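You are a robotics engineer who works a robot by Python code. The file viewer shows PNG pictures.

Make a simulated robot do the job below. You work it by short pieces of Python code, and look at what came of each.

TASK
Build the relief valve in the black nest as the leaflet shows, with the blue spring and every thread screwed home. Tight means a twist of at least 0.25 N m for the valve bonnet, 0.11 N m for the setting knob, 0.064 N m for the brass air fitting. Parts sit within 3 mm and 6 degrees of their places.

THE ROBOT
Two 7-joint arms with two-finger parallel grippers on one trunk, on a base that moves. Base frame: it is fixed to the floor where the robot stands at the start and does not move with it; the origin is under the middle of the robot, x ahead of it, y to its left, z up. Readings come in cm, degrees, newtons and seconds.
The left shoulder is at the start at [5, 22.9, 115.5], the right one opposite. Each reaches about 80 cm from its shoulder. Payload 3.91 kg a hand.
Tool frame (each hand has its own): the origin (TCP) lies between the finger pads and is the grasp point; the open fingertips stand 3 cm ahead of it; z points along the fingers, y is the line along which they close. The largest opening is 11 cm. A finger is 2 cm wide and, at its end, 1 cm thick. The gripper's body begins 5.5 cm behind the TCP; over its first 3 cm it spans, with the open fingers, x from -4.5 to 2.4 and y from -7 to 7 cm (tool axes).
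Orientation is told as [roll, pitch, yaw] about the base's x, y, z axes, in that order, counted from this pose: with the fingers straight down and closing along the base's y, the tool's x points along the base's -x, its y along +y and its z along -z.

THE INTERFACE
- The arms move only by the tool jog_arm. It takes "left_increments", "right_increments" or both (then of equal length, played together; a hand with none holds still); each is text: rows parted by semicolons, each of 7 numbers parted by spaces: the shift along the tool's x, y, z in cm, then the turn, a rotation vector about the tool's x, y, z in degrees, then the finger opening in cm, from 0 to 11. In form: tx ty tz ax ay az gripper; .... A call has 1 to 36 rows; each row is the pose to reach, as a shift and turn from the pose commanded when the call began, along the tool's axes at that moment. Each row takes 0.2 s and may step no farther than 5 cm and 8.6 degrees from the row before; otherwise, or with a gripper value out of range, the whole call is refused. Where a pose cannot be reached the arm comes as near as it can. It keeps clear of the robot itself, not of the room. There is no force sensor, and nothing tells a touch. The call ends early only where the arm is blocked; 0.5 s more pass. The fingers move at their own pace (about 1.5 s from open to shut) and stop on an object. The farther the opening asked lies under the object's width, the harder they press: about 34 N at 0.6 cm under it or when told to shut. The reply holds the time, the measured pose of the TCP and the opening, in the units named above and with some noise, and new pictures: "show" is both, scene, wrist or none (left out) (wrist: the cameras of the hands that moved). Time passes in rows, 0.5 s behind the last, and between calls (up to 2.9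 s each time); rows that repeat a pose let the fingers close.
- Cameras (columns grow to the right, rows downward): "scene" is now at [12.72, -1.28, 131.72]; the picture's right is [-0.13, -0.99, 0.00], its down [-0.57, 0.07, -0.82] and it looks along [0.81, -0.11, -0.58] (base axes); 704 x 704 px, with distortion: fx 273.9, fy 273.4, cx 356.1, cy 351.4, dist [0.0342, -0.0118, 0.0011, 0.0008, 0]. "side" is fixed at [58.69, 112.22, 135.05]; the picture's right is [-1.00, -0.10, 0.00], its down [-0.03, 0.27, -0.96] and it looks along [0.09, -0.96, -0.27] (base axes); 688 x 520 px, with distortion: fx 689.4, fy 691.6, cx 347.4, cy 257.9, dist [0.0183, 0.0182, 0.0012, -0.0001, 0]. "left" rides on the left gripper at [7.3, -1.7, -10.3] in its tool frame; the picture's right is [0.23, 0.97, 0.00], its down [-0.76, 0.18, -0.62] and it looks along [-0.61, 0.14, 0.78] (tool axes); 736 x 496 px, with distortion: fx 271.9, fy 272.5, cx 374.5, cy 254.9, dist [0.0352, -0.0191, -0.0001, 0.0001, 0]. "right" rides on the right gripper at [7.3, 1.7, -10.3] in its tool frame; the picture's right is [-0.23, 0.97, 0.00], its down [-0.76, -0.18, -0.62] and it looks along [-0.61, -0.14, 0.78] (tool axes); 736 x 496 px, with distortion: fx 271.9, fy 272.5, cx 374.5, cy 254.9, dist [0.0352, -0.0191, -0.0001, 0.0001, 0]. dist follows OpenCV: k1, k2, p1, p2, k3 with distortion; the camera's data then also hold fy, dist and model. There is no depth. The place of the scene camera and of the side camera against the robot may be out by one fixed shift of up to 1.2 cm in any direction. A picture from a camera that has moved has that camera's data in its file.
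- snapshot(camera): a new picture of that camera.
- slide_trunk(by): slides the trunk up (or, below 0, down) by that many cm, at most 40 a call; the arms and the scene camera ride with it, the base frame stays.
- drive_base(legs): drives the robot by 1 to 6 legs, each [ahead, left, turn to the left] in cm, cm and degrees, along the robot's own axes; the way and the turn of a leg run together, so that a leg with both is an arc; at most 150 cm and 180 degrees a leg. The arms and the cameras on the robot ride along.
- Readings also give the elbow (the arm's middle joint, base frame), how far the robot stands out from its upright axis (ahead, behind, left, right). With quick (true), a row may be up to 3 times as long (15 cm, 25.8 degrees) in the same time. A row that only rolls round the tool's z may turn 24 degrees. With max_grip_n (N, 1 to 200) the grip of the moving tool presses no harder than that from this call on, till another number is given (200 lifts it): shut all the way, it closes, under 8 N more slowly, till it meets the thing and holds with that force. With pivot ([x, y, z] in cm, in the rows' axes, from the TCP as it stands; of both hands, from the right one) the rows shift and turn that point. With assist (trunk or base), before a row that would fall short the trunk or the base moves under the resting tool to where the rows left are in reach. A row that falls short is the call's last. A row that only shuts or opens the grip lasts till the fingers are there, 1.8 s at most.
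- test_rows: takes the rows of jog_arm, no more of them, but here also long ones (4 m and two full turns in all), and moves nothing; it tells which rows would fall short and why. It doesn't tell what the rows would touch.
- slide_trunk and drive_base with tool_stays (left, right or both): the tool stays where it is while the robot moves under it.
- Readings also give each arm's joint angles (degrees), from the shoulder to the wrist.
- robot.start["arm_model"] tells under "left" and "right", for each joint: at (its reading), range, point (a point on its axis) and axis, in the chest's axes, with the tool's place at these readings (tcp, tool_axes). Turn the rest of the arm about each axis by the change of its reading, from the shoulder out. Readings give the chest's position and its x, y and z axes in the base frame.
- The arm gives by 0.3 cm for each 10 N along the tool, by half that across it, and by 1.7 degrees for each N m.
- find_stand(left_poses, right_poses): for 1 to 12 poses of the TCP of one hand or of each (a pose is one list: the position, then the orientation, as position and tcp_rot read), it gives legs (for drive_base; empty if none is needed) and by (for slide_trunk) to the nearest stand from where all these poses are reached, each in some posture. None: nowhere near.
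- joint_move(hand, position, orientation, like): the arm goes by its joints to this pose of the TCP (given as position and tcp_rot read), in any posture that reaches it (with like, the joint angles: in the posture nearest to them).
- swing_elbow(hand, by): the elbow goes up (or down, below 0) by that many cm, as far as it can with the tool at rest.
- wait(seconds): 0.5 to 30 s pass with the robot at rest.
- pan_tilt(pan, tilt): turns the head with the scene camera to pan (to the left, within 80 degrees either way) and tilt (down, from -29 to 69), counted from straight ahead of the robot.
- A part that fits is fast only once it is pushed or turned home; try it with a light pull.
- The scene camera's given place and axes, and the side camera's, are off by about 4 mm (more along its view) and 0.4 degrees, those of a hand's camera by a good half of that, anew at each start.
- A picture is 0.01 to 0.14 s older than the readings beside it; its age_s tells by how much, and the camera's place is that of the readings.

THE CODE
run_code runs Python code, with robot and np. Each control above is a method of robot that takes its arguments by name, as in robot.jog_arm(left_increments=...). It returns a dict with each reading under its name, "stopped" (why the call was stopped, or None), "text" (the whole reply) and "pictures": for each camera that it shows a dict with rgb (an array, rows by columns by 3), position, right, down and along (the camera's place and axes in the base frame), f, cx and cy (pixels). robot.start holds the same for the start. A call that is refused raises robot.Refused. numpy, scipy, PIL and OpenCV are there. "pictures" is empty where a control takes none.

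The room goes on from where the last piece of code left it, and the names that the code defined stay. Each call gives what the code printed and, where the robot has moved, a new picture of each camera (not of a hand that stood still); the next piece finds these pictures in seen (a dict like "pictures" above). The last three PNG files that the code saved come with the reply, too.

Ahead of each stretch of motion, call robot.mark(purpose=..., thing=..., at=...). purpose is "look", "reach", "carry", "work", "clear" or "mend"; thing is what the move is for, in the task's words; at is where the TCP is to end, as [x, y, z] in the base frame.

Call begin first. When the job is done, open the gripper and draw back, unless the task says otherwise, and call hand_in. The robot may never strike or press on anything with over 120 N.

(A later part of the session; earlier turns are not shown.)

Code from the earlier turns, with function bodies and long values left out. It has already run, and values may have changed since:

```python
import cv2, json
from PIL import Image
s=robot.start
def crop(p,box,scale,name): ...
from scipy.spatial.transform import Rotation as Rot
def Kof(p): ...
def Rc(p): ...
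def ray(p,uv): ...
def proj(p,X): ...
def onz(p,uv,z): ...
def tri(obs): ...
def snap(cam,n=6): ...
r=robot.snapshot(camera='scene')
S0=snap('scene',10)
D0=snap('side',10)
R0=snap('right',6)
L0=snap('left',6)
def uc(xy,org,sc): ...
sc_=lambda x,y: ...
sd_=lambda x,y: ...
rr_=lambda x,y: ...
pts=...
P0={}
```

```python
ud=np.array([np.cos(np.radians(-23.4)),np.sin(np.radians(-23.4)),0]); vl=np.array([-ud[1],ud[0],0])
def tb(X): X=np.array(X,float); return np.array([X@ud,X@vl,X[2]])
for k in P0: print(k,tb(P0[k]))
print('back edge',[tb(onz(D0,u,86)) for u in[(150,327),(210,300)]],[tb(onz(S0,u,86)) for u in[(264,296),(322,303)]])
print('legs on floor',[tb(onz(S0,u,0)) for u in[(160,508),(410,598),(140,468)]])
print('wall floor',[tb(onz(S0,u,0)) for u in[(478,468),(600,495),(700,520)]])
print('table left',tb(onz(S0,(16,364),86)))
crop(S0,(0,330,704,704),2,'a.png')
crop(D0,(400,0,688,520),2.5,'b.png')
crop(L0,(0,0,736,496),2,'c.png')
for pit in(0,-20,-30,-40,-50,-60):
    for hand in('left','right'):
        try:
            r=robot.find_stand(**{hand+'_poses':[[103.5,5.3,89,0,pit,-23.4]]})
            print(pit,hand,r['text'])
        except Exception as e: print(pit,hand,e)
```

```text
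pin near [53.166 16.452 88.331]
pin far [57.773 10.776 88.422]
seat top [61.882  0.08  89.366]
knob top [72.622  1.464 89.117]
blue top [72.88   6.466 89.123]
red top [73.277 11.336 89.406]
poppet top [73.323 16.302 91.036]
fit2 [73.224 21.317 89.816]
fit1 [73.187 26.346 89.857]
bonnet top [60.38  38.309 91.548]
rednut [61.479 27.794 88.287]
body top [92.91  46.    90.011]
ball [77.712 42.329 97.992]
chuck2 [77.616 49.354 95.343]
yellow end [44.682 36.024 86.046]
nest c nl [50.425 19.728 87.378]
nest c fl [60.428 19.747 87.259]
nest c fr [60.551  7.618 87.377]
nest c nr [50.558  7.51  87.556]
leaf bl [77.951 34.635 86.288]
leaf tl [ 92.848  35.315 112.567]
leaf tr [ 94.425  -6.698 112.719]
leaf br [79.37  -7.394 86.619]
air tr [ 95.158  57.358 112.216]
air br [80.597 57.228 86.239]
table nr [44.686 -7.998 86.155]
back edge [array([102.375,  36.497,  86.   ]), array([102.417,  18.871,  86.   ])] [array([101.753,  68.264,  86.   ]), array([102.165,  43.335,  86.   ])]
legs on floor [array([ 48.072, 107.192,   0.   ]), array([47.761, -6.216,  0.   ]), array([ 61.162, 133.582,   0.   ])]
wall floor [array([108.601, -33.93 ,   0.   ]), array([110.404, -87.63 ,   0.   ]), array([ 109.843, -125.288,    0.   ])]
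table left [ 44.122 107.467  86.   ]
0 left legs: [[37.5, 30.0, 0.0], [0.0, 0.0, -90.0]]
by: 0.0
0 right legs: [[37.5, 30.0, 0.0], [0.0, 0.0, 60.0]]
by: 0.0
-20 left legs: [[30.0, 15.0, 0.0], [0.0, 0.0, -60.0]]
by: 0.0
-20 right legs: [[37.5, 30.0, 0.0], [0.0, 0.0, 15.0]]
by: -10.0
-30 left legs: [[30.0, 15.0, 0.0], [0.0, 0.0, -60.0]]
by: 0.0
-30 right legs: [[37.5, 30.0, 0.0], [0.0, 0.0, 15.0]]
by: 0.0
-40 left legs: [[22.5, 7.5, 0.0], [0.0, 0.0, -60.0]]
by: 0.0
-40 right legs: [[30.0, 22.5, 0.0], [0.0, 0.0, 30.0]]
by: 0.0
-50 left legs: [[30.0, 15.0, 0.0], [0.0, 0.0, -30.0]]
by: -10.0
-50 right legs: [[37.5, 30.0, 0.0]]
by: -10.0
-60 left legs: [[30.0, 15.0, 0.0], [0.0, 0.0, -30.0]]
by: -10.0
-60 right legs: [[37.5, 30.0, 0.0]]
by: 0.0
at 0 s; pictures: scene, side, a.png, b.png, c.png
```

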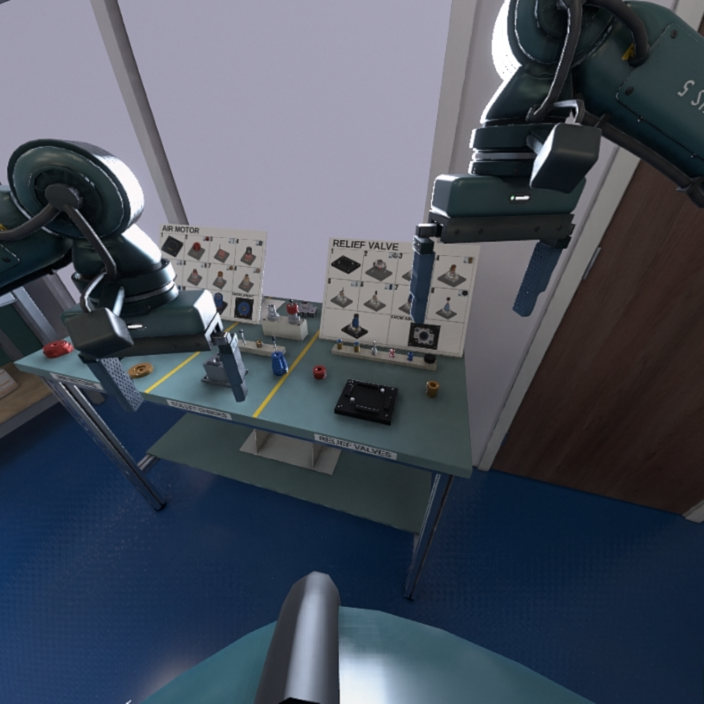

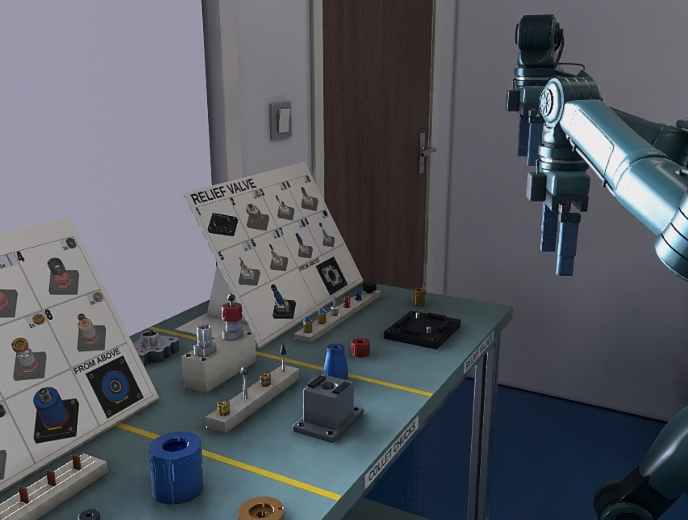

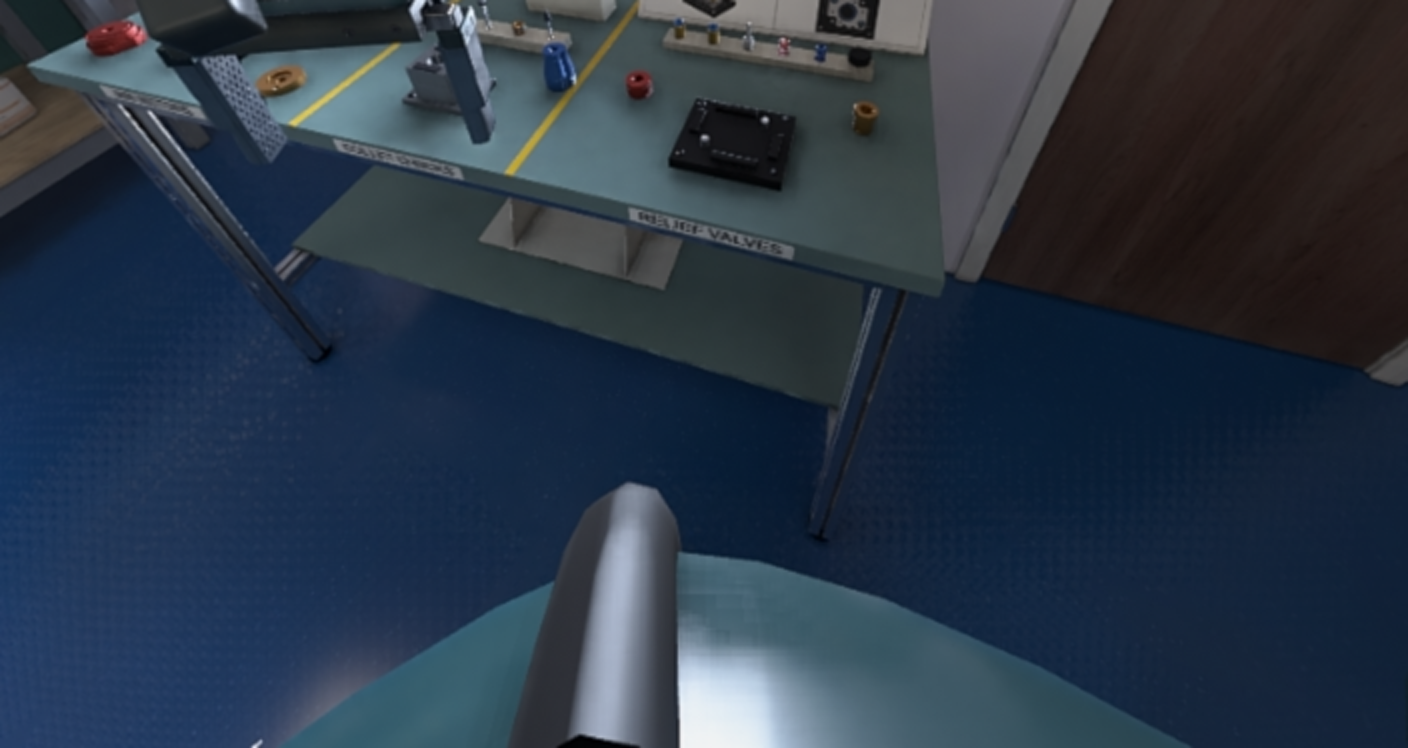

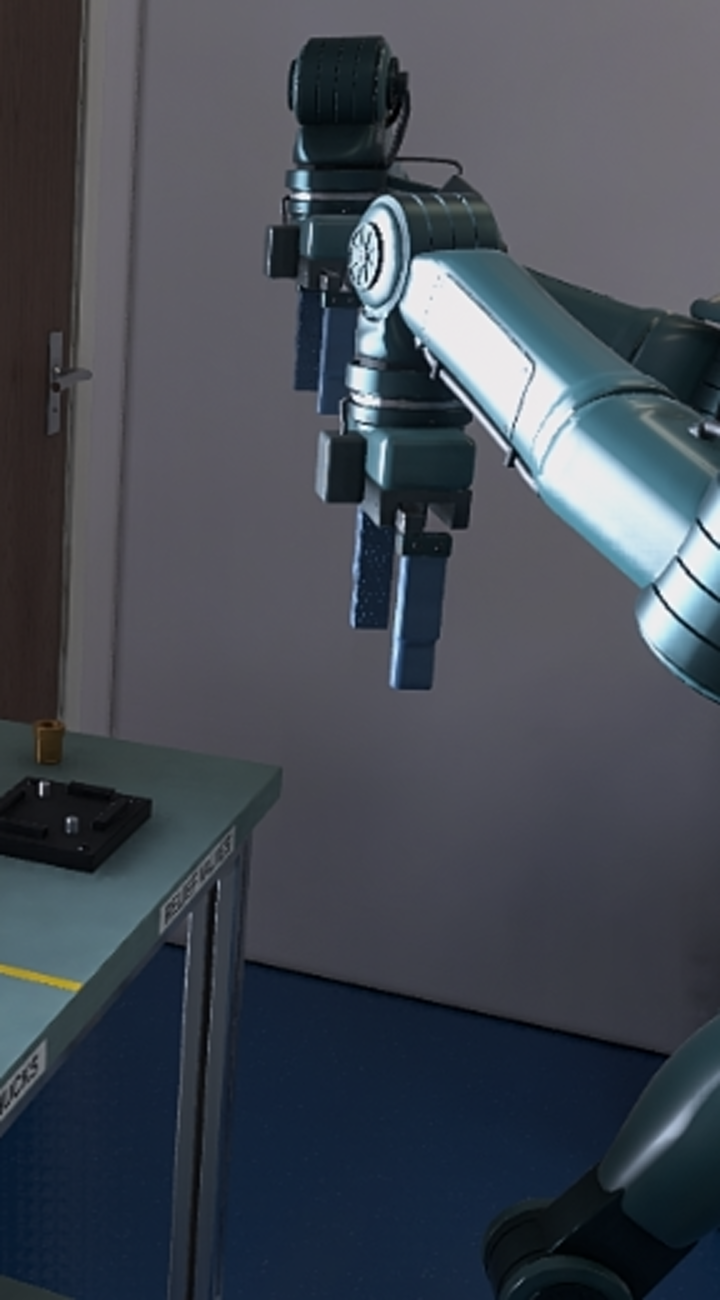

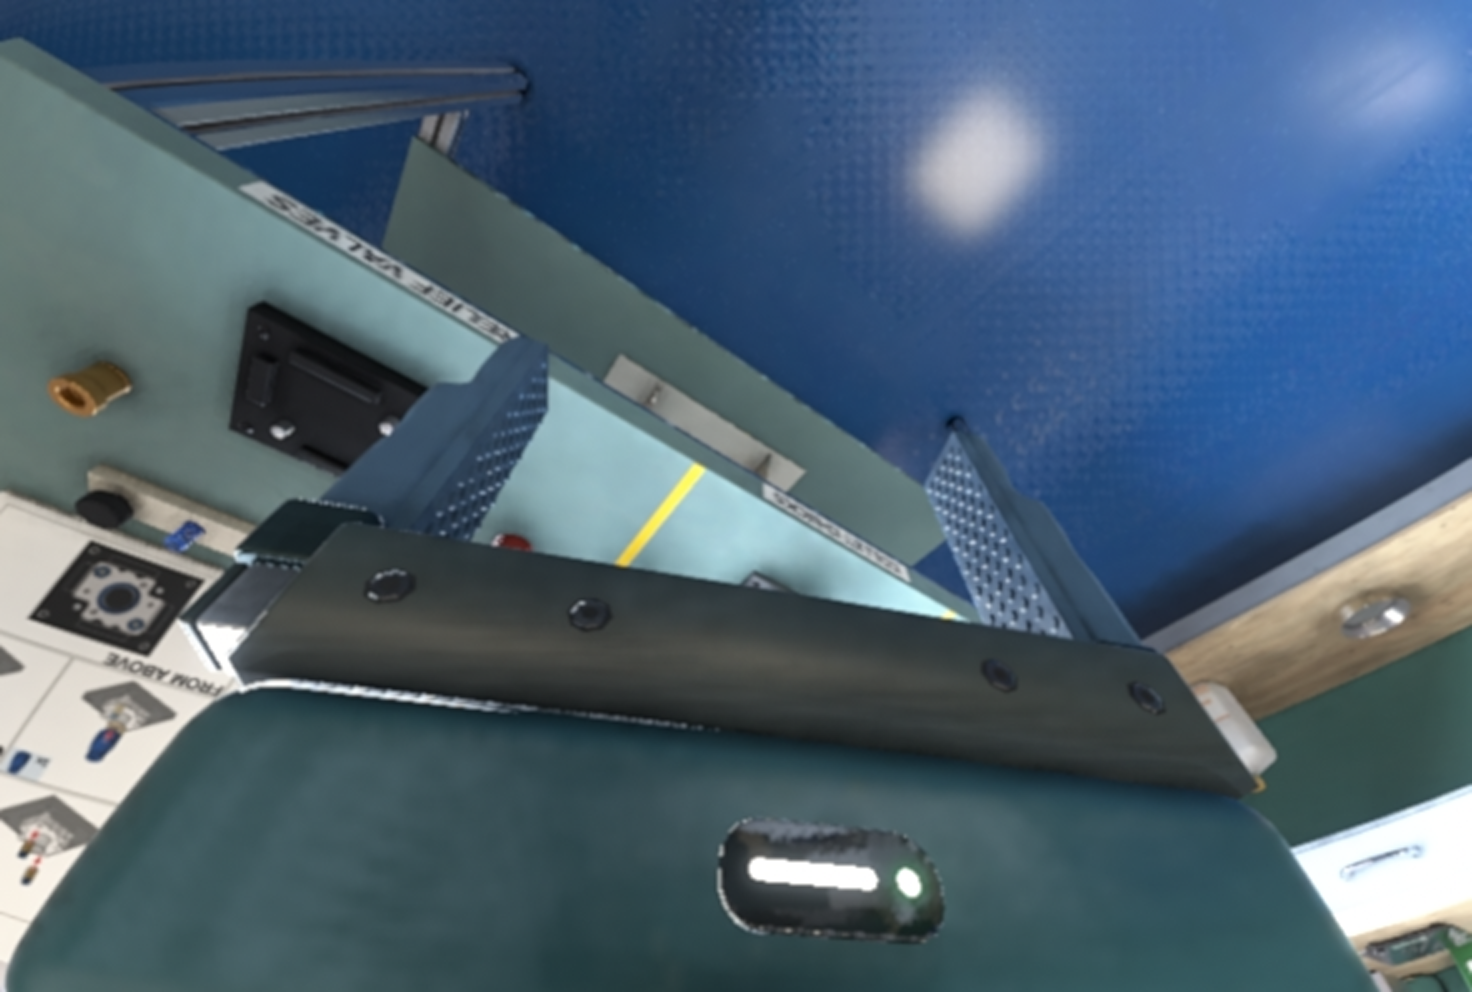

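```python
from scipy.optimize import least_squares
AM=robot.start['arm_model']
R00=np.diag([-1.,1,-1])
def rpy2R(r): return Rot.from_euler('xyz',r,degrees=True).as_matrix()@R00
def R2rpy(R): return Rot.from_matrix(R@R00.T).as_euler('xyz',degrees=True)
def Rz(a): return Rot.from_euler('z',a,degrees=True).as_matrix()
def rod(a,t):
    a=np.array(a,float);a/=np.linalg.norm(a);K=np.array([[0,-a[2],a[1]],[a[2],0,-a[0]],[-a[1],a[0],0]])
    return np.eye(3)+np.sin(t)*K+(1-np.cos(t))*K@K
def fk(hand,q,full=False):
    m=AM[hand];R=np.eye(3);t=np.zeros(3);pts=[]
    for i in range(7):
        p=np.array(m['point'][i]);pts.append(R@p+t)
        Ri=rod(m['axis'][i],np.radians(q[i]-m['at'][i]))
        t=R@(p-Ri@p)+t;R=R@Ri
    P=R@np.array(m['tcp'])+t;RR=R@np.array(m['tool_axes']).T
    return (P,RR,pts) if full else (P,RR)
def ik(hand,P,R,q0,w=0.002,margin=2):
    rg=np.array(AM[hand]['range'])
    q0=np.clip(q0,rg[:,0]+margin+.01,rg[:,1]-margin-.01)
    def f(q):
        p,r=fk(hand,q);return np.r_[p-P,Rot.from_matrix(r@R.T).as_rotvec()*30,w*(q-q0)]
    s=least_squares(f,q0,bounds=(rg[:,0]+margin,rg[:,1]-margin))
    return s.x,np.linalg.norm(s.fun[:6])
def ft(u,v,z): return ud*u+vl*v+np.array([0,0,z])
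# shelf, knee
print('shelf corner',tb(tri([(S0,(417,533)),(L0,(208,69))])[0]))
for uv in[(594,500),(640,465),(662,432),(686,410)]:
    o,d=ray(D0,uv);print('knee outline',o+d*(5-o[1])/d[1])
print('shelf stand',tb(tri([(S0,(333,474)),(L0,(311,177))])[0]))
def tochest(P,R,stand,zc=115.5):
    u,v,h=stand;Rb=Rz(h-23.4);return Rb.T@(P-ft(u,v,zc)),Rb.T@R
for stand in[(21.6,25.7,-36.6),(20,24,-35),(20,26,-30),(18,24,-40),(22,26,-25)]:
    print(stand)
    for nm,hand,X in[('body','left',(92.9,46,91.5)),('nest','left',(55.5,13.6,93)),('bonnet','left',(60.4,38.3,91)),('nest','right',(55.5,13.6,93)),('knob top','right',(55.5,13.6,102)),('fit1','right',(73.2,26.3,91)),('knob','right',(72.6,1.4,91)),('bonnet','right',(60.4,38.3,91))]:
        P,R=tochest(ft(*X),rpy2R([0,0,-23.4]),stand)
        q,e=ik(hand,P,R,np.array(AM[hand]['at']))
        print('  ',nm,hand,P.round(1),q.round(0),round(e,2))
```

```text
shelf corner [52.945 -3.61  37.889]
knee outline [26.534  5.    62.245]
knee outline [19.707  5.    69.523]
knee outline [16.896  5.    75.886]
knee outline [13.643  5.    80.098]
shelf stand [68.287 30.13  27.543]
(21.6, 25.7, -36.6)
   body left [ 45.1  58.8 -24. ] [  75.   72.  -78.   63.  -93.   86. -153.] 0.0
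   nest left [ 34.4  10.5 -22.5] [  73.   37.  -79.  124. -101.   98.  -58.] 0.0
   bonnet left [ 23.6  33.2 -24.5] [  82.   97.  -97.  142. -100.   80.  -97.] 1.4
   nest right [ 34.4  10.5 -22.5] [  87.   -3.  -94.   94.  -93.   87. -120.] 0.0
   knob top right [ 34.4  10.5 -13.5] [  96.   -3.  -86.   93.  -84.   93. -120.] 0.0
   fit1 right [ 41.1  31.2 -24.5] [  81.  -21.  -90.   61. -100.   79. -134.] 10.1
   knob right [ 55.4  10.9 -24.5] [  84.  -21.  -90.   26.  -94.   85. -170.] 0.51
   bonnet right [ 23.6  33.2 -24.5] [  73.  -21.  -90.   84. -107.   82. -112.] 11.83
(20, 24, -35)
   body left [ 47.1  59.8 -24. ] [  76.   67.  -78.   54.  -94.   86. -159.] 0.0
   nest left [ 35.   11.8 -22.5] [  73.   40.  -79.  124. -101.   98.  -63.] 0.0
   bonnet left [ 24.9  34.9 -24.5] [  75.   99.  -90.  142. -101.   79. -101.] 0.0
   nest right [ 35.   11.8 -22.5] [  87.   -5.  -94.   90.  -93.   86. -120.] 0.0
   knob top right [ 35.   11.8 -13.5] [  97.   -5.  -86.   89.  -84.   93. -120.] 0.0
   fit1 right [ 42.3  32.4 -24.5] [  81.  -21.  -90.   60. -100.   77. -134.] 11.27
   knob right [ 56.1  11.7 -24.5] [  84.  -21.  -90.   26.  -95.   84. -168.] 1.32
   bonnet right [ 24.9  34.9 -24.5] [  74.  -21.  -90.   82. -107.   81. -112.] 13.01
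(20, 26, -30)
   body left [ 53.1  53.8 -24. ] [  79.   56.  -79.   48.  -96.   87. -158.] 0.0
   nest left [ 36.9   7.  -22.5] [  75.   29.  -80.  116. -101.   98.  -66.] 0.0
   bonnet left [ 28.8  30.9 -24.5] [  72.   85.  -85.  138. -101.   83.  -96.] 0.0
   nest right [ 36.9   7.  -22.5] [  87.    4.  -93.   96.  -94.   87. -118.] 0.0
   knob top right [ 36.9   7.  -13.5] [  96.    4.  -86.   95.  -84.   94. -118.] 0.0
   fit1 right [ 45.9  26.9 -24.5] [  82.  -21.  -90.   53.  -98.   80. -136.] 7.59
   knob right [ 57.9   5.  -24.5] [  85.  -13.  -95.   29.  -89.   84. -167.] 0.01
   bonnet right [ 28.8  30.9 -24.5] [  77.  -21.  -90.   78. -104.   83. -111.] 9.2
(18, 24, -40)
   body left [ 43.2  65.  -24. ] [  75.   72.  -78.   49.  -92.   86. -162.] 0.0
   nest left [ 35.4  16.1 -22.5] [  72.   48.  -78.  126. -100.   96.  -64.] 0.0
   bonnet left [ 23.3  38.2 -24.5] [  77.  107.  -93.  140. -100.   77. -105.] 0.0
   nest right [ 35.4  16.1 -22.5] [  88.  -13.  -94.   79.  -91.   86. -128.] 0.0
   knob top right [ 35.4  16.1 -13.5] [  97.  -13.  -87.   78.  -83.   93. -128.] 0.0
   fit1 right [ 40.8  37.2 -24.5] [  80.  -21.  -90.   63. -101.   74. -136.] 15.08
   knob right [ 56.4  17.8 -24.5] [  84.  -21.  -90.   33.  -95.   81. -166.] 5.26
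   bonnet right [ 23.3  38.2 -24.5] [  72.  -21.  -90.   83. -108.   78. -116.] 16.02
(22, 26, -25)
   body left [ 55.8  48.1 -24. ] [  79.   51.  -79.   50.  -97.   88. -156.] 0.0
   nest left [ 35.6   2.9 -22.5] [  75.   22.  -82.  114. -102.   98.  -65.] 0.0
   bonnet left [ 29.6  27.4 -24.5] [  70.   77.  -83.  138. -102.   86.  -94.] 0.0
   nest right [ 35.6   2.9 -22.5] [  86.   12.  -92.  105.  -95.   88. -111.] 0.0
   knob top right [ 35.6   2.9 -13.5] [  95.   11.  -85.  105.  -84.   95. -111.] 0.0
   fit1 right [ 46.3  21.9 -24.5] [  82.  -21.  -90.   50.  -98.   84. -134.] 3.79
   knob right [ 56.3  -0.9 -24.5] [  86.    4.  -94.   55.  -91.   84. -154.] 0.0
   bonnet right [ 29.6  27.4 -24.5] [  77.  -21.  -90.   77. -103.   86. -107.] 6.21
at 0 s; pictures: none, as the robot has not moved
```

```python
print('shelf edge',[tb(onz(S0,u,27.5)) for u in[(147,452),(280,493),(415,532)]],[tb(onz(L0,u,27.5)) for u in[(208,69),(455,238)]])
def pose(u,v,z,yaw=-23.4,pit=0): return list(ft(u,v,z).round(2))+[0,pit,yaw]
for lp,rp in[([pose(92.9,46,91.5),pose(55.5,13.6,93),pose(60.4,38.3,91)],[pose(55.5,13.6,93),pose(73.2,26.3,91),pose(72.6,1.4,91),pose(61.9,0,90)]),
             ([pose(92.9,46,91.5),pose(55.5,13.6,93)],None),([pose(92.9,46,91.5),pose(55.5,13.6,93),pose(72.6,1.4,91)],None)]:
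    kw=dict(left_poses=[[float(x) for x in p] for p in lp])
    if rp: kw['right_poses']=[[float(x) for x in p] for p in rp]
    print(robot.find_stand(**kw)['text'])
for stand in[(24,26,-20),(24,29,-18),(25,30,-15),(25,28,-15),(25,32,-20)]:
    print(stand)
    for nm,hand,X in[('body','left',(92.9,46,91.5)),('body up','left',(92.9,46,103)),('nest','left',(55.5,13.6,93)),('bonnet','left',(60.4,38.3,91)),('nest','right',(55.5,13.6,93)),('fit1','right',(73.2,26.3,91)),('knob','right',(72.6,1.4,91))]:
        P,R=tochest(ft(*X),rpy2R([0,0,-23.4]),stand)
        q,e=ik(hand,P,R,np.array(AM[hand]['at']))
        print('  ',nm,hand,P.round(1),q.round(0),round(e,2))
```

```text
shelf edge [array([ 57.56 , 110.283,  27.5  ]), array([56.863, 46.646, 27.5  ]), array([57.699, -3.794, 27.5  ])] [array([56.627, -7.267, 27.5  ]), array([55.106, 90.498, 27.5  ])]
legs: None
by: None
legs: [[37.5, 30.0, 0.0], [0.0, 0.0, -90.0]]
by: 0.0
legs: [[30.0, 22.5, 0.0], [0.0, 0.0, -90.0]]
by: 0.0
(24, 26, -20)
   body left [ 57.9  42.4 -24. ] [  80.   45.  -80.   52.  -97.   88. -154.] 0.0
   body up left [ 57.9  42.4 -12.5] [  92.   45.  -79.   51.  -97.  101. -154.] 0.0
   nest left [ 33.8  -0.9 -22.5] [  76.   15.  -83.  112. -102.   98.  -65.] 0.0
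   bonnet left [ 30.   24.  -24.5] [  69.   69.  -81.  138. -103.   88.  -92.] 0.0
   nest right [ 33.8  -0.9 -22.5] [  85.   19.  -92.  114.  -96.   89. -104.] 0.0
   fit1 right [ 46.1  17.1 -24.5] [  83.  -21.  -91.   47.  -96.   87. -132.] 0.04
   knob right [ 54.1  -6.5 -24.5] [  85.   16.  -93.   71.  -93.   85. -145.] 0.0
(24, 29, -18)
   body left [ 60.3  37.5 -24. ] [  81.   38.  -81.   48.  -98.   88. -152.] 0.0
   body up left [ 60.3  37.5 -12.5] [  93.   38.  -80.   47.  -97.  100. -153.] 0.0
   nest left [ 34.7  -4.9 -22.5] [  77.    7.  -84.  104. -102.   97.  -67.] 0.0
   bonnet left [ 31.7  20.1 -24.5] [  70.   59.  -80.  134. -103.   92.  -88.] 0.0
   nest right [ 34.7  -4.9 -22.5] [  84.   27.  -91.  118.  -96.   89. -107.] 0.0
   fit1 right [ 47.6  12.6 -24.5] [  86.  -12.  -95.   56.  -91.   84. -130.] 0.0
   knob right [ 54.8 -11.2 -24.5] [  85.   23.  -92.   73.  -93.   85. -147.] 0.0
(25, 30, -15)
   body left [ 61.4  33.  -24. ] [  82.   33.  -82.   47.  -98.   88. -151.] 0.0
   body up left [ 61.4  33.  -12.5] [  93.   32.  -80.   46.  -96.  100. -152.] 0.0
   nest left [ 33.7  -7.9 -22.5] [  78.    2.  -85.  100. -102.   97.  -68.] 0.0
   bonnet left [ 32.   17.2 -24.5] [  70.   52.  -81.  133. -104.   93.  -86.] 0.0
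   nest right [ 33.7  -7.9 -22.5] [  84.   33.  -91.  123.  -97.   89. -104.] 0.0
   fit1 right [ 47.5   8.9 -24.5] [  86.   -4.  -95.   66.  -92.   84. -125.] 0.0
   knob right [ 53.4 -15.3 -24.5] [  85.   30.  -92.   80.  -94.   85. -145.] 0.0
(25, 28, -15)
   body left [ 60.9  35.  -24. ] [  81.   35.  -81.   48.  -98.   88. -153.] 0.0
   body up left [ 60.9  35.  -12.5] [  93.   35.  -80.   47.  -96.  100. -153.] 0.0
   nest left [ 33.2  -6.  -22.5] [  77.    5.  -85.  104. -102.   97.  -67.] 0.0
   bonnet left [ 31.5  19.1 -24.5] [  70.   57.  -80.  134. -103.   92.  -89.] 0.0
   nest right [ 33.2  -6.  -22.5] [  84.   29.  -91.  122.  -97.   89. -102.] 0.0
   fit1 right [ 47.   10.8 -24.5] [  86.   -8.  -95.   63.  -92.   84. -124.] 0.0
   knob right [ 52.9 -13.4 -24.5] [  85.   28.  -92.   81.  -94.   85. -142.] 0.0
(25, 32, -20)
   body left [ 59.   36.4 -24. ] [  80.   41.  -80.   55.  -98.   88. -146.] 0.0
   body up left [ 59.   36.4 -12.5] [  92.   40.  -79.   55.  -96.  101. -146.] 0.0
   nest left [ 35.   -6.9 -22.5] [  77.    4.  -84.  100. -102.   97.  -65.] 0.0
   bonnet left [ 31.1  18.  -24.5] [  69.   55.  -80.  135. -104.   93.  -81.] 0.0
   nest right [ 35.   -6.9 -22.5] [  84.   30.  -91.  120.  -96.   89. -111.] 0.0
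   fit1 right [ 47.2  11.1 -24.5] [  86.   -9.  -95.   61.  -92.   84. -130.] 0.0
   knob right [ 55.2 -12.5 -24.5] [  85.   24.  -92.   73.  -93.   85. -151.] 0.0
at 0 s; pictures: scene, side
```

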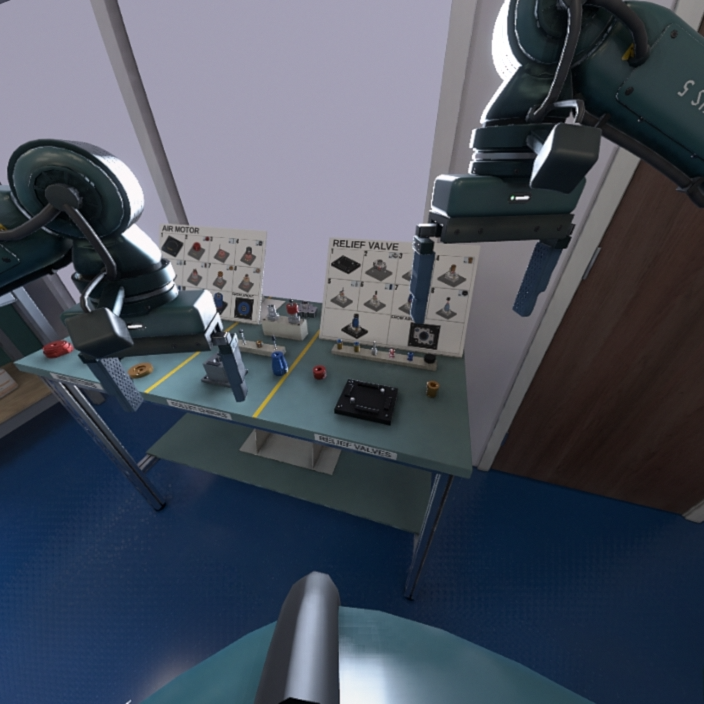

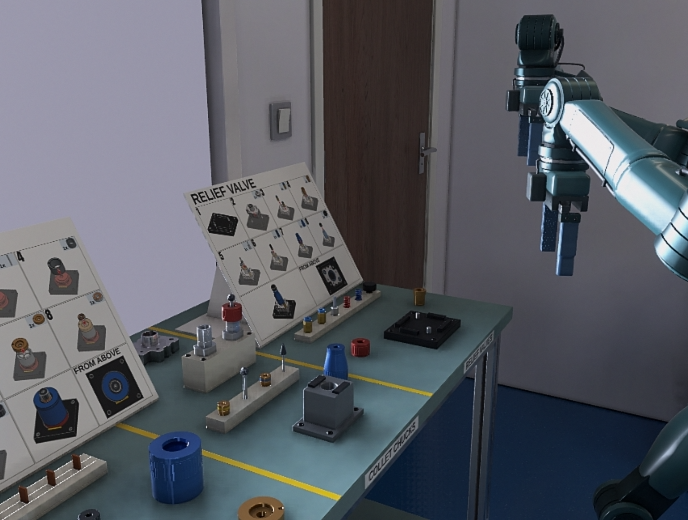

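```python
tgt=ft(22.5,31,0)[:2]-np.array([0.1,0.0]); th=np.radians(-45.3)
V=np.array([[np.sin(th)/th,-(1-np.cos(th))/th],[(1-np.cos(th))/th,np.sin(th)/th]])
leg=np.linalg.solve(V,tgt); print(leg)
hp=ft(22.5,31,0)+Rz(-45.3)@np.array([38.5,16,109.5])
robot.mark(purpose='reach',thing='valve body',at=[float(x) for x in hp])
r=robot.drive_base(legs=[[float(leg[0]),float(leg[1]),-45.3]]); print(r['text'])
last=r
```

```text
[23.417 31.478]
clock: 3.4
left_position: [70.97, 1.94, 109.54]
left_tcp_rot: [0.0, -0.1, -46.0]
left_opening: 11.0
left_joint angles: [92.4, 42.1, -67.3, 114.1, -77.9, 111.2, -105.4]
left_elbow: [83.23, 26.85, 117.17]
right_position: [46.92, -20.7, 119.17]
right_tcp_rot: [0.0, 0.0, -45.9]
right_opening: 10.99
right_joint angles: [110.3, 41.2, -71.9, 104.7, -65.1, 115.2, -108.4]
right_elbow: [22.19, -30.67, 124.47]
trunk travel left (down, up): [-37.5, 12.8]
robot x, y, heading: [32.8, 18.44, -45.8]
stands out: [42.9, 29.5, 49.1, 48.7]
chest position: [32.63, 18.42, 115.65]
chest axes: [[0.6964, -0.7177, 0.0002], [0.7177, 0.6964, 0.0002], [-0.0003, 0.0, 1.0]]
head pan, tilt: [-7.4, 35.2]
at 3 s; pictures: scene, right, left, side
```

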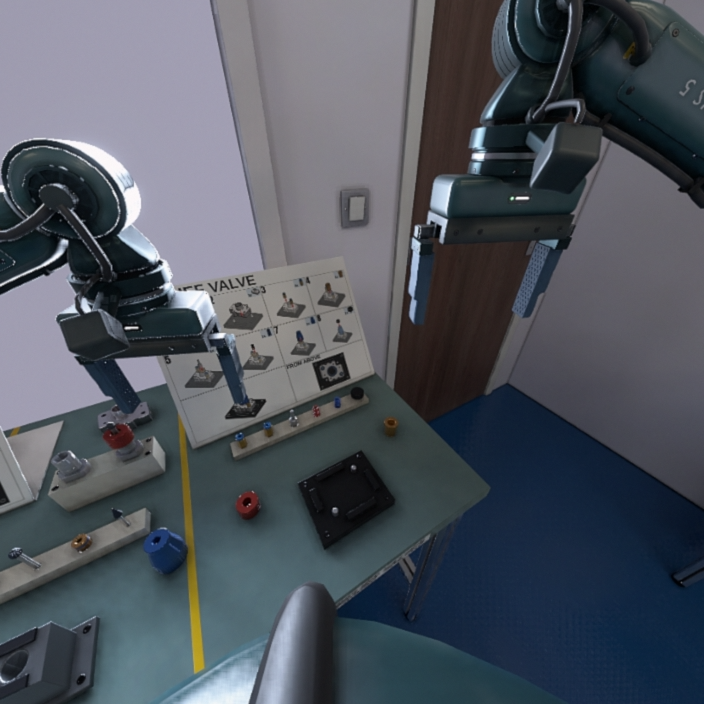

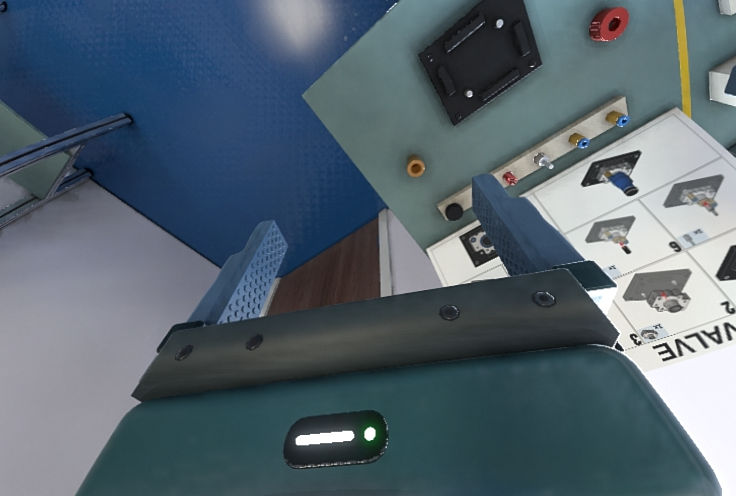

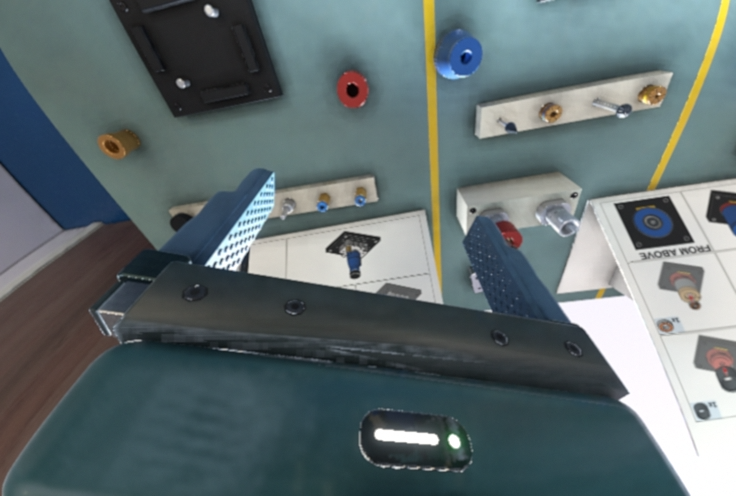

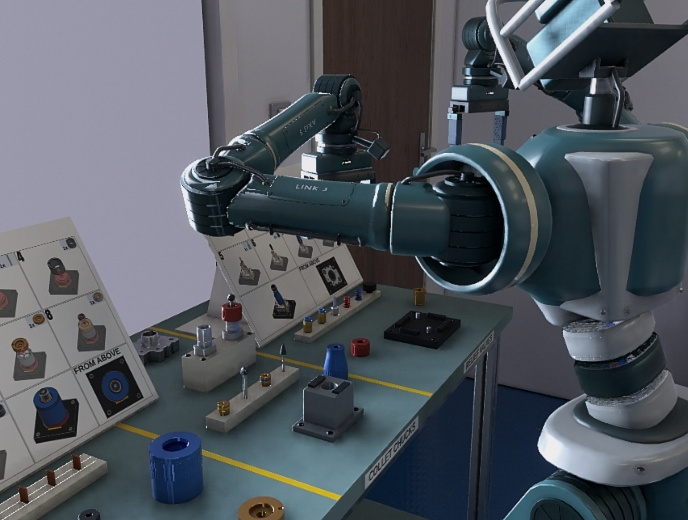

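```python
S1=snap('scene',8); D1=snap('side',6); R1=snap('right',8); L1=snap('left',8)
for p in(S1,R1,L1): print(p['position'],p['right'],p['down'],p['along'])
print([q['position'] for q in L1['all']][:3])
crop(S1,(180,250,400,470),6,'a.png')
def crop180(p,box,scale,name):
    x0,y0,x1,y1=box; c=p['rgb'][y0:y1,x0:x1][::-1,::-1]
    Image.fromarray(cv2.resize(c,None,fx=scale,fy=scale,interpolation=cv2.INTER_CUBIC)).save(name)
crop180(R1,(540,80,736,360),5,'b.png')
crop(L1,(80,0,500,300),3.5,'c.png')
```

```text
[ 40.56   8.42 131.72] [-0.802 -0.598 -0.   ] [-0.344  0.462 -0.817] [ 0.489 -0.655 -0.576]
[ 43.09 -14.26 129.43] [0.857 0.515 0.   ] [ 0.403 -0.67   0.623] [ 0.321 -0.534 -0.782]
[ 64.55   6.07 119.79] [ 0.54   0.842 -0.   ] [ 0.658 -0.422  0.624] [ 0.525 -0.337 -0.782]
[array([ 64.55,   6.07, 119.79]), array([ 64.55,   6.07, 119.79]), array([ 64.55,   6.07, 119.79])]
at 3 s; pictures: a.png, b.png, c.png
```

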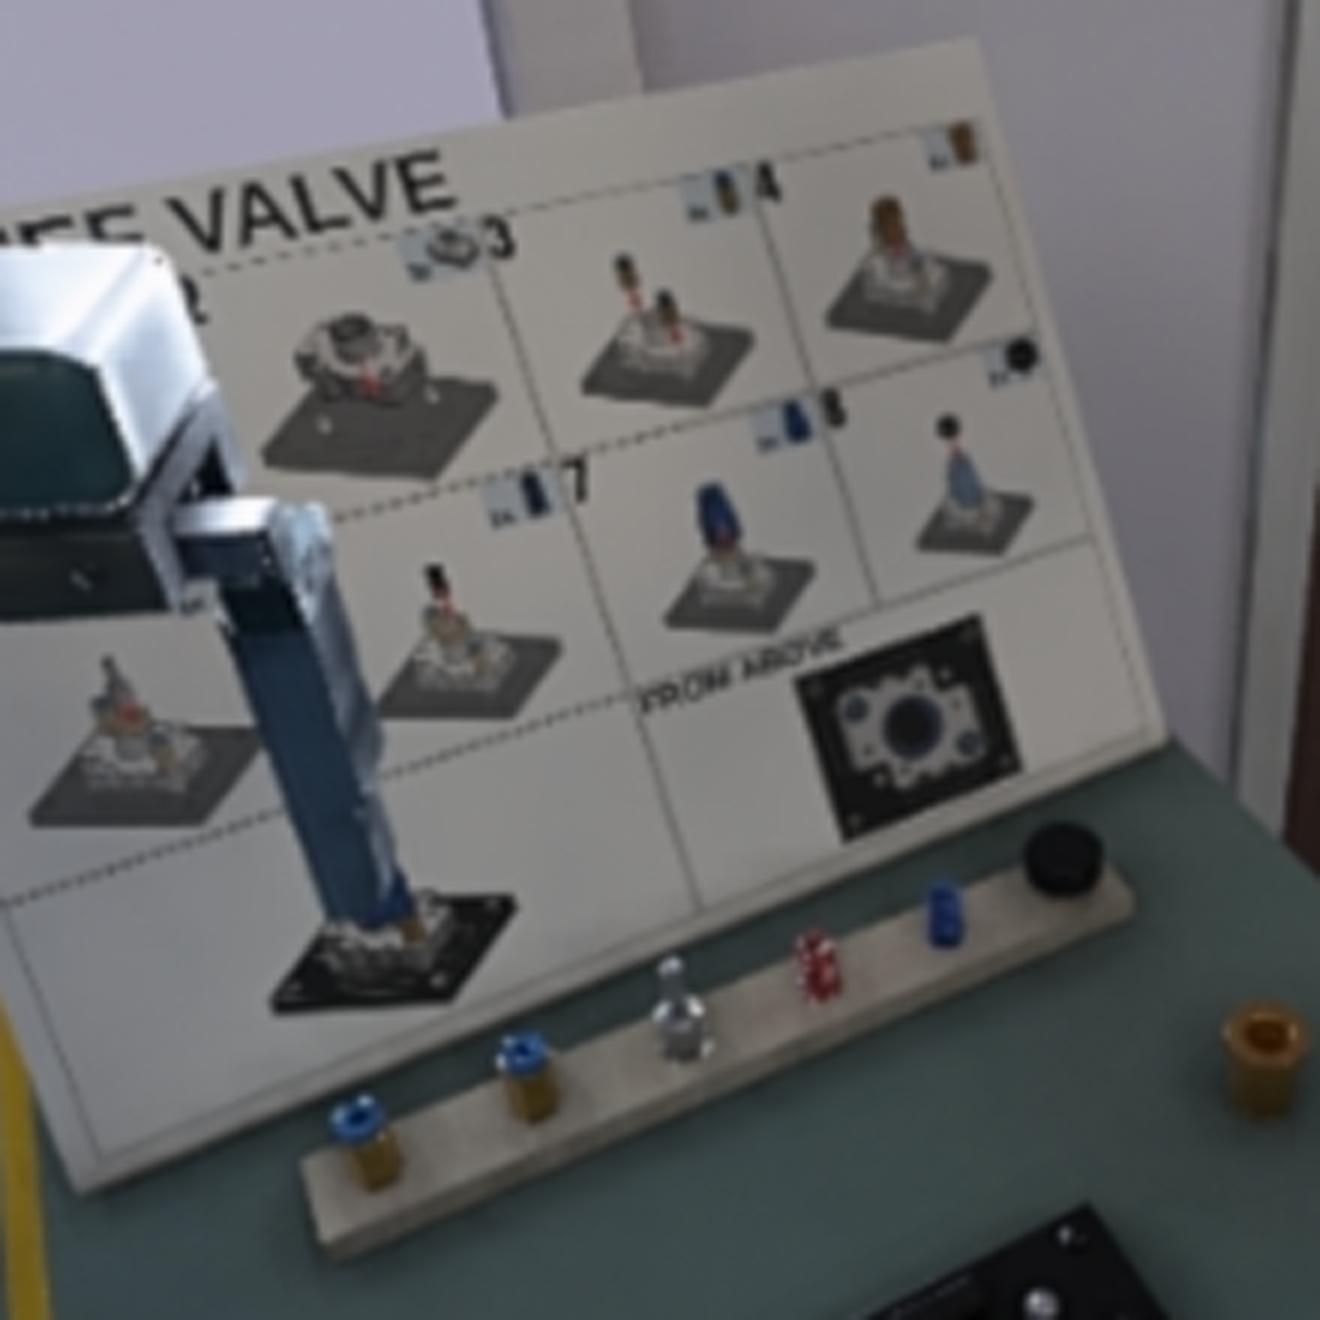

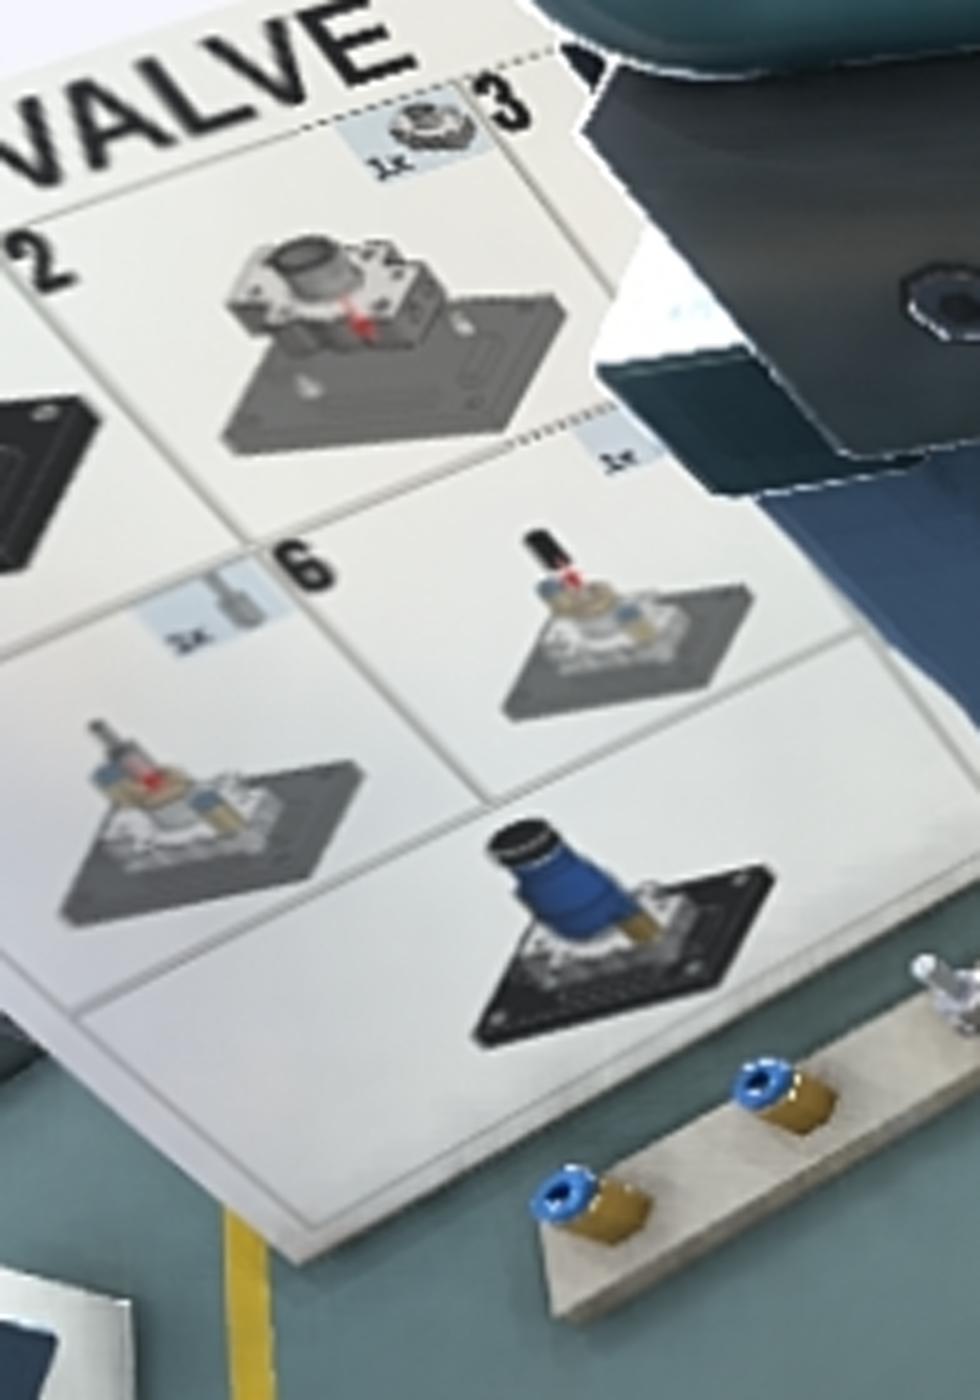

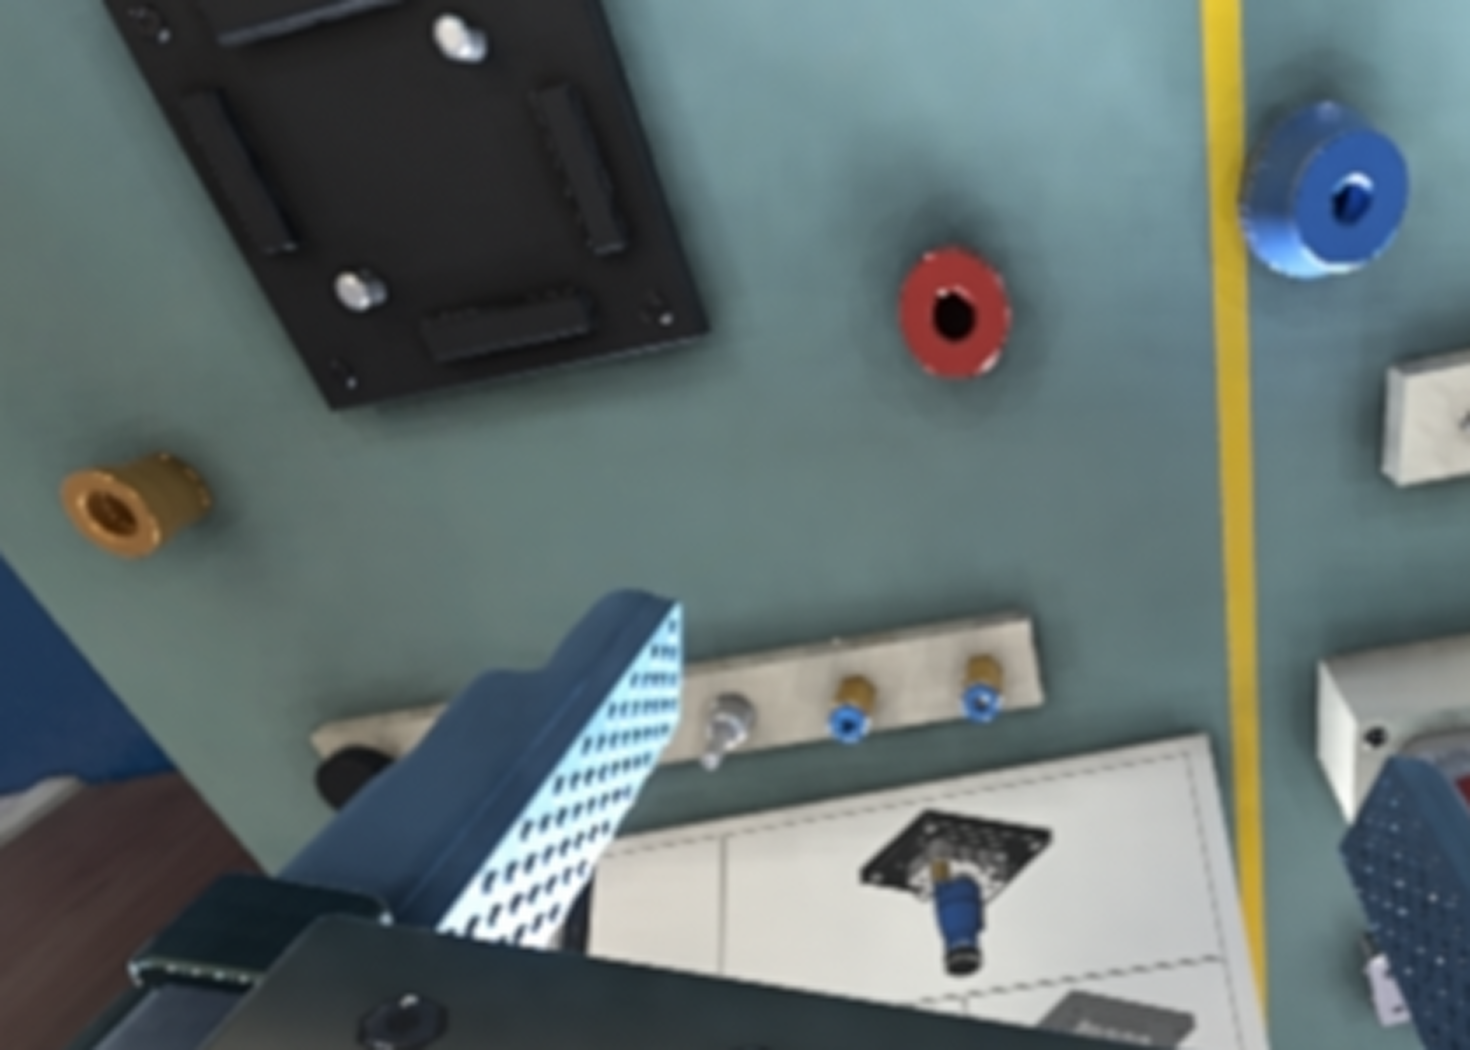

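```python
def ortho(p,u0,v0,z,half,res=0.02):
    n=int(2*half/res); g=(np.arange(n)+.5)*res-half
    VV,UU=np.meshgrid(v0-g,u0-g)
    X=UU[...,None]*ud+VV[...,None]*vl+np.array([0,0,z])
    uv=proj(p,X.reshape(-1,3)).reshape(n,n,2).astype(np.float32)
    return cv2.remap(p['rgb'],uv[...,0],uv[...,1],cv2.INTER_CUBIC)
def gam(im,g=0.7): return (255*(im/255.)**g).astype(np.uint8)
Image.fromarray(gam(np.hstack([ortho(p,92.9,46,88,7,0.03) for p in(S0,S1,D0)]))).save('a.png')
ims=[cv2.resize(p['rgb'][y:y+50,x:x+70],None,fx=10,fy=10,interpolation=cv2.INTER_CUBIC) for p,x,y in[(S1,90,390),(D0,120,320)]]
Image.fromarray(gam(np.hstack(ims))).save('b.png')
def quad(p,c,w,h):
    H=cv2.getPerspectiveTransform(np.float32([[40,40],[w-40,40],[w-40,h-40],[40,h-40]]),np.float32(c))
    return cv2.warpPerspective(p['rgb'],H,(w,h),flags=cv2.INTER_CUBIC|cv2.WARP_INVERSE_MAP)
c1=[uc(x,(180,250),6) for x in[(795,678),(980,612),(1025,770),(845,845)]]
c2=[uc(x,(0,0),2) for x in[(145,657),(28,617),(86,539),(204,577)]]
Image.fromarray(np.hstack([quad(S1,c1,680,580),quad(L0,c2,680,580)])).save('c.png')
```

```text
at 3 s; pictures: a.png, b.png, c.png
```

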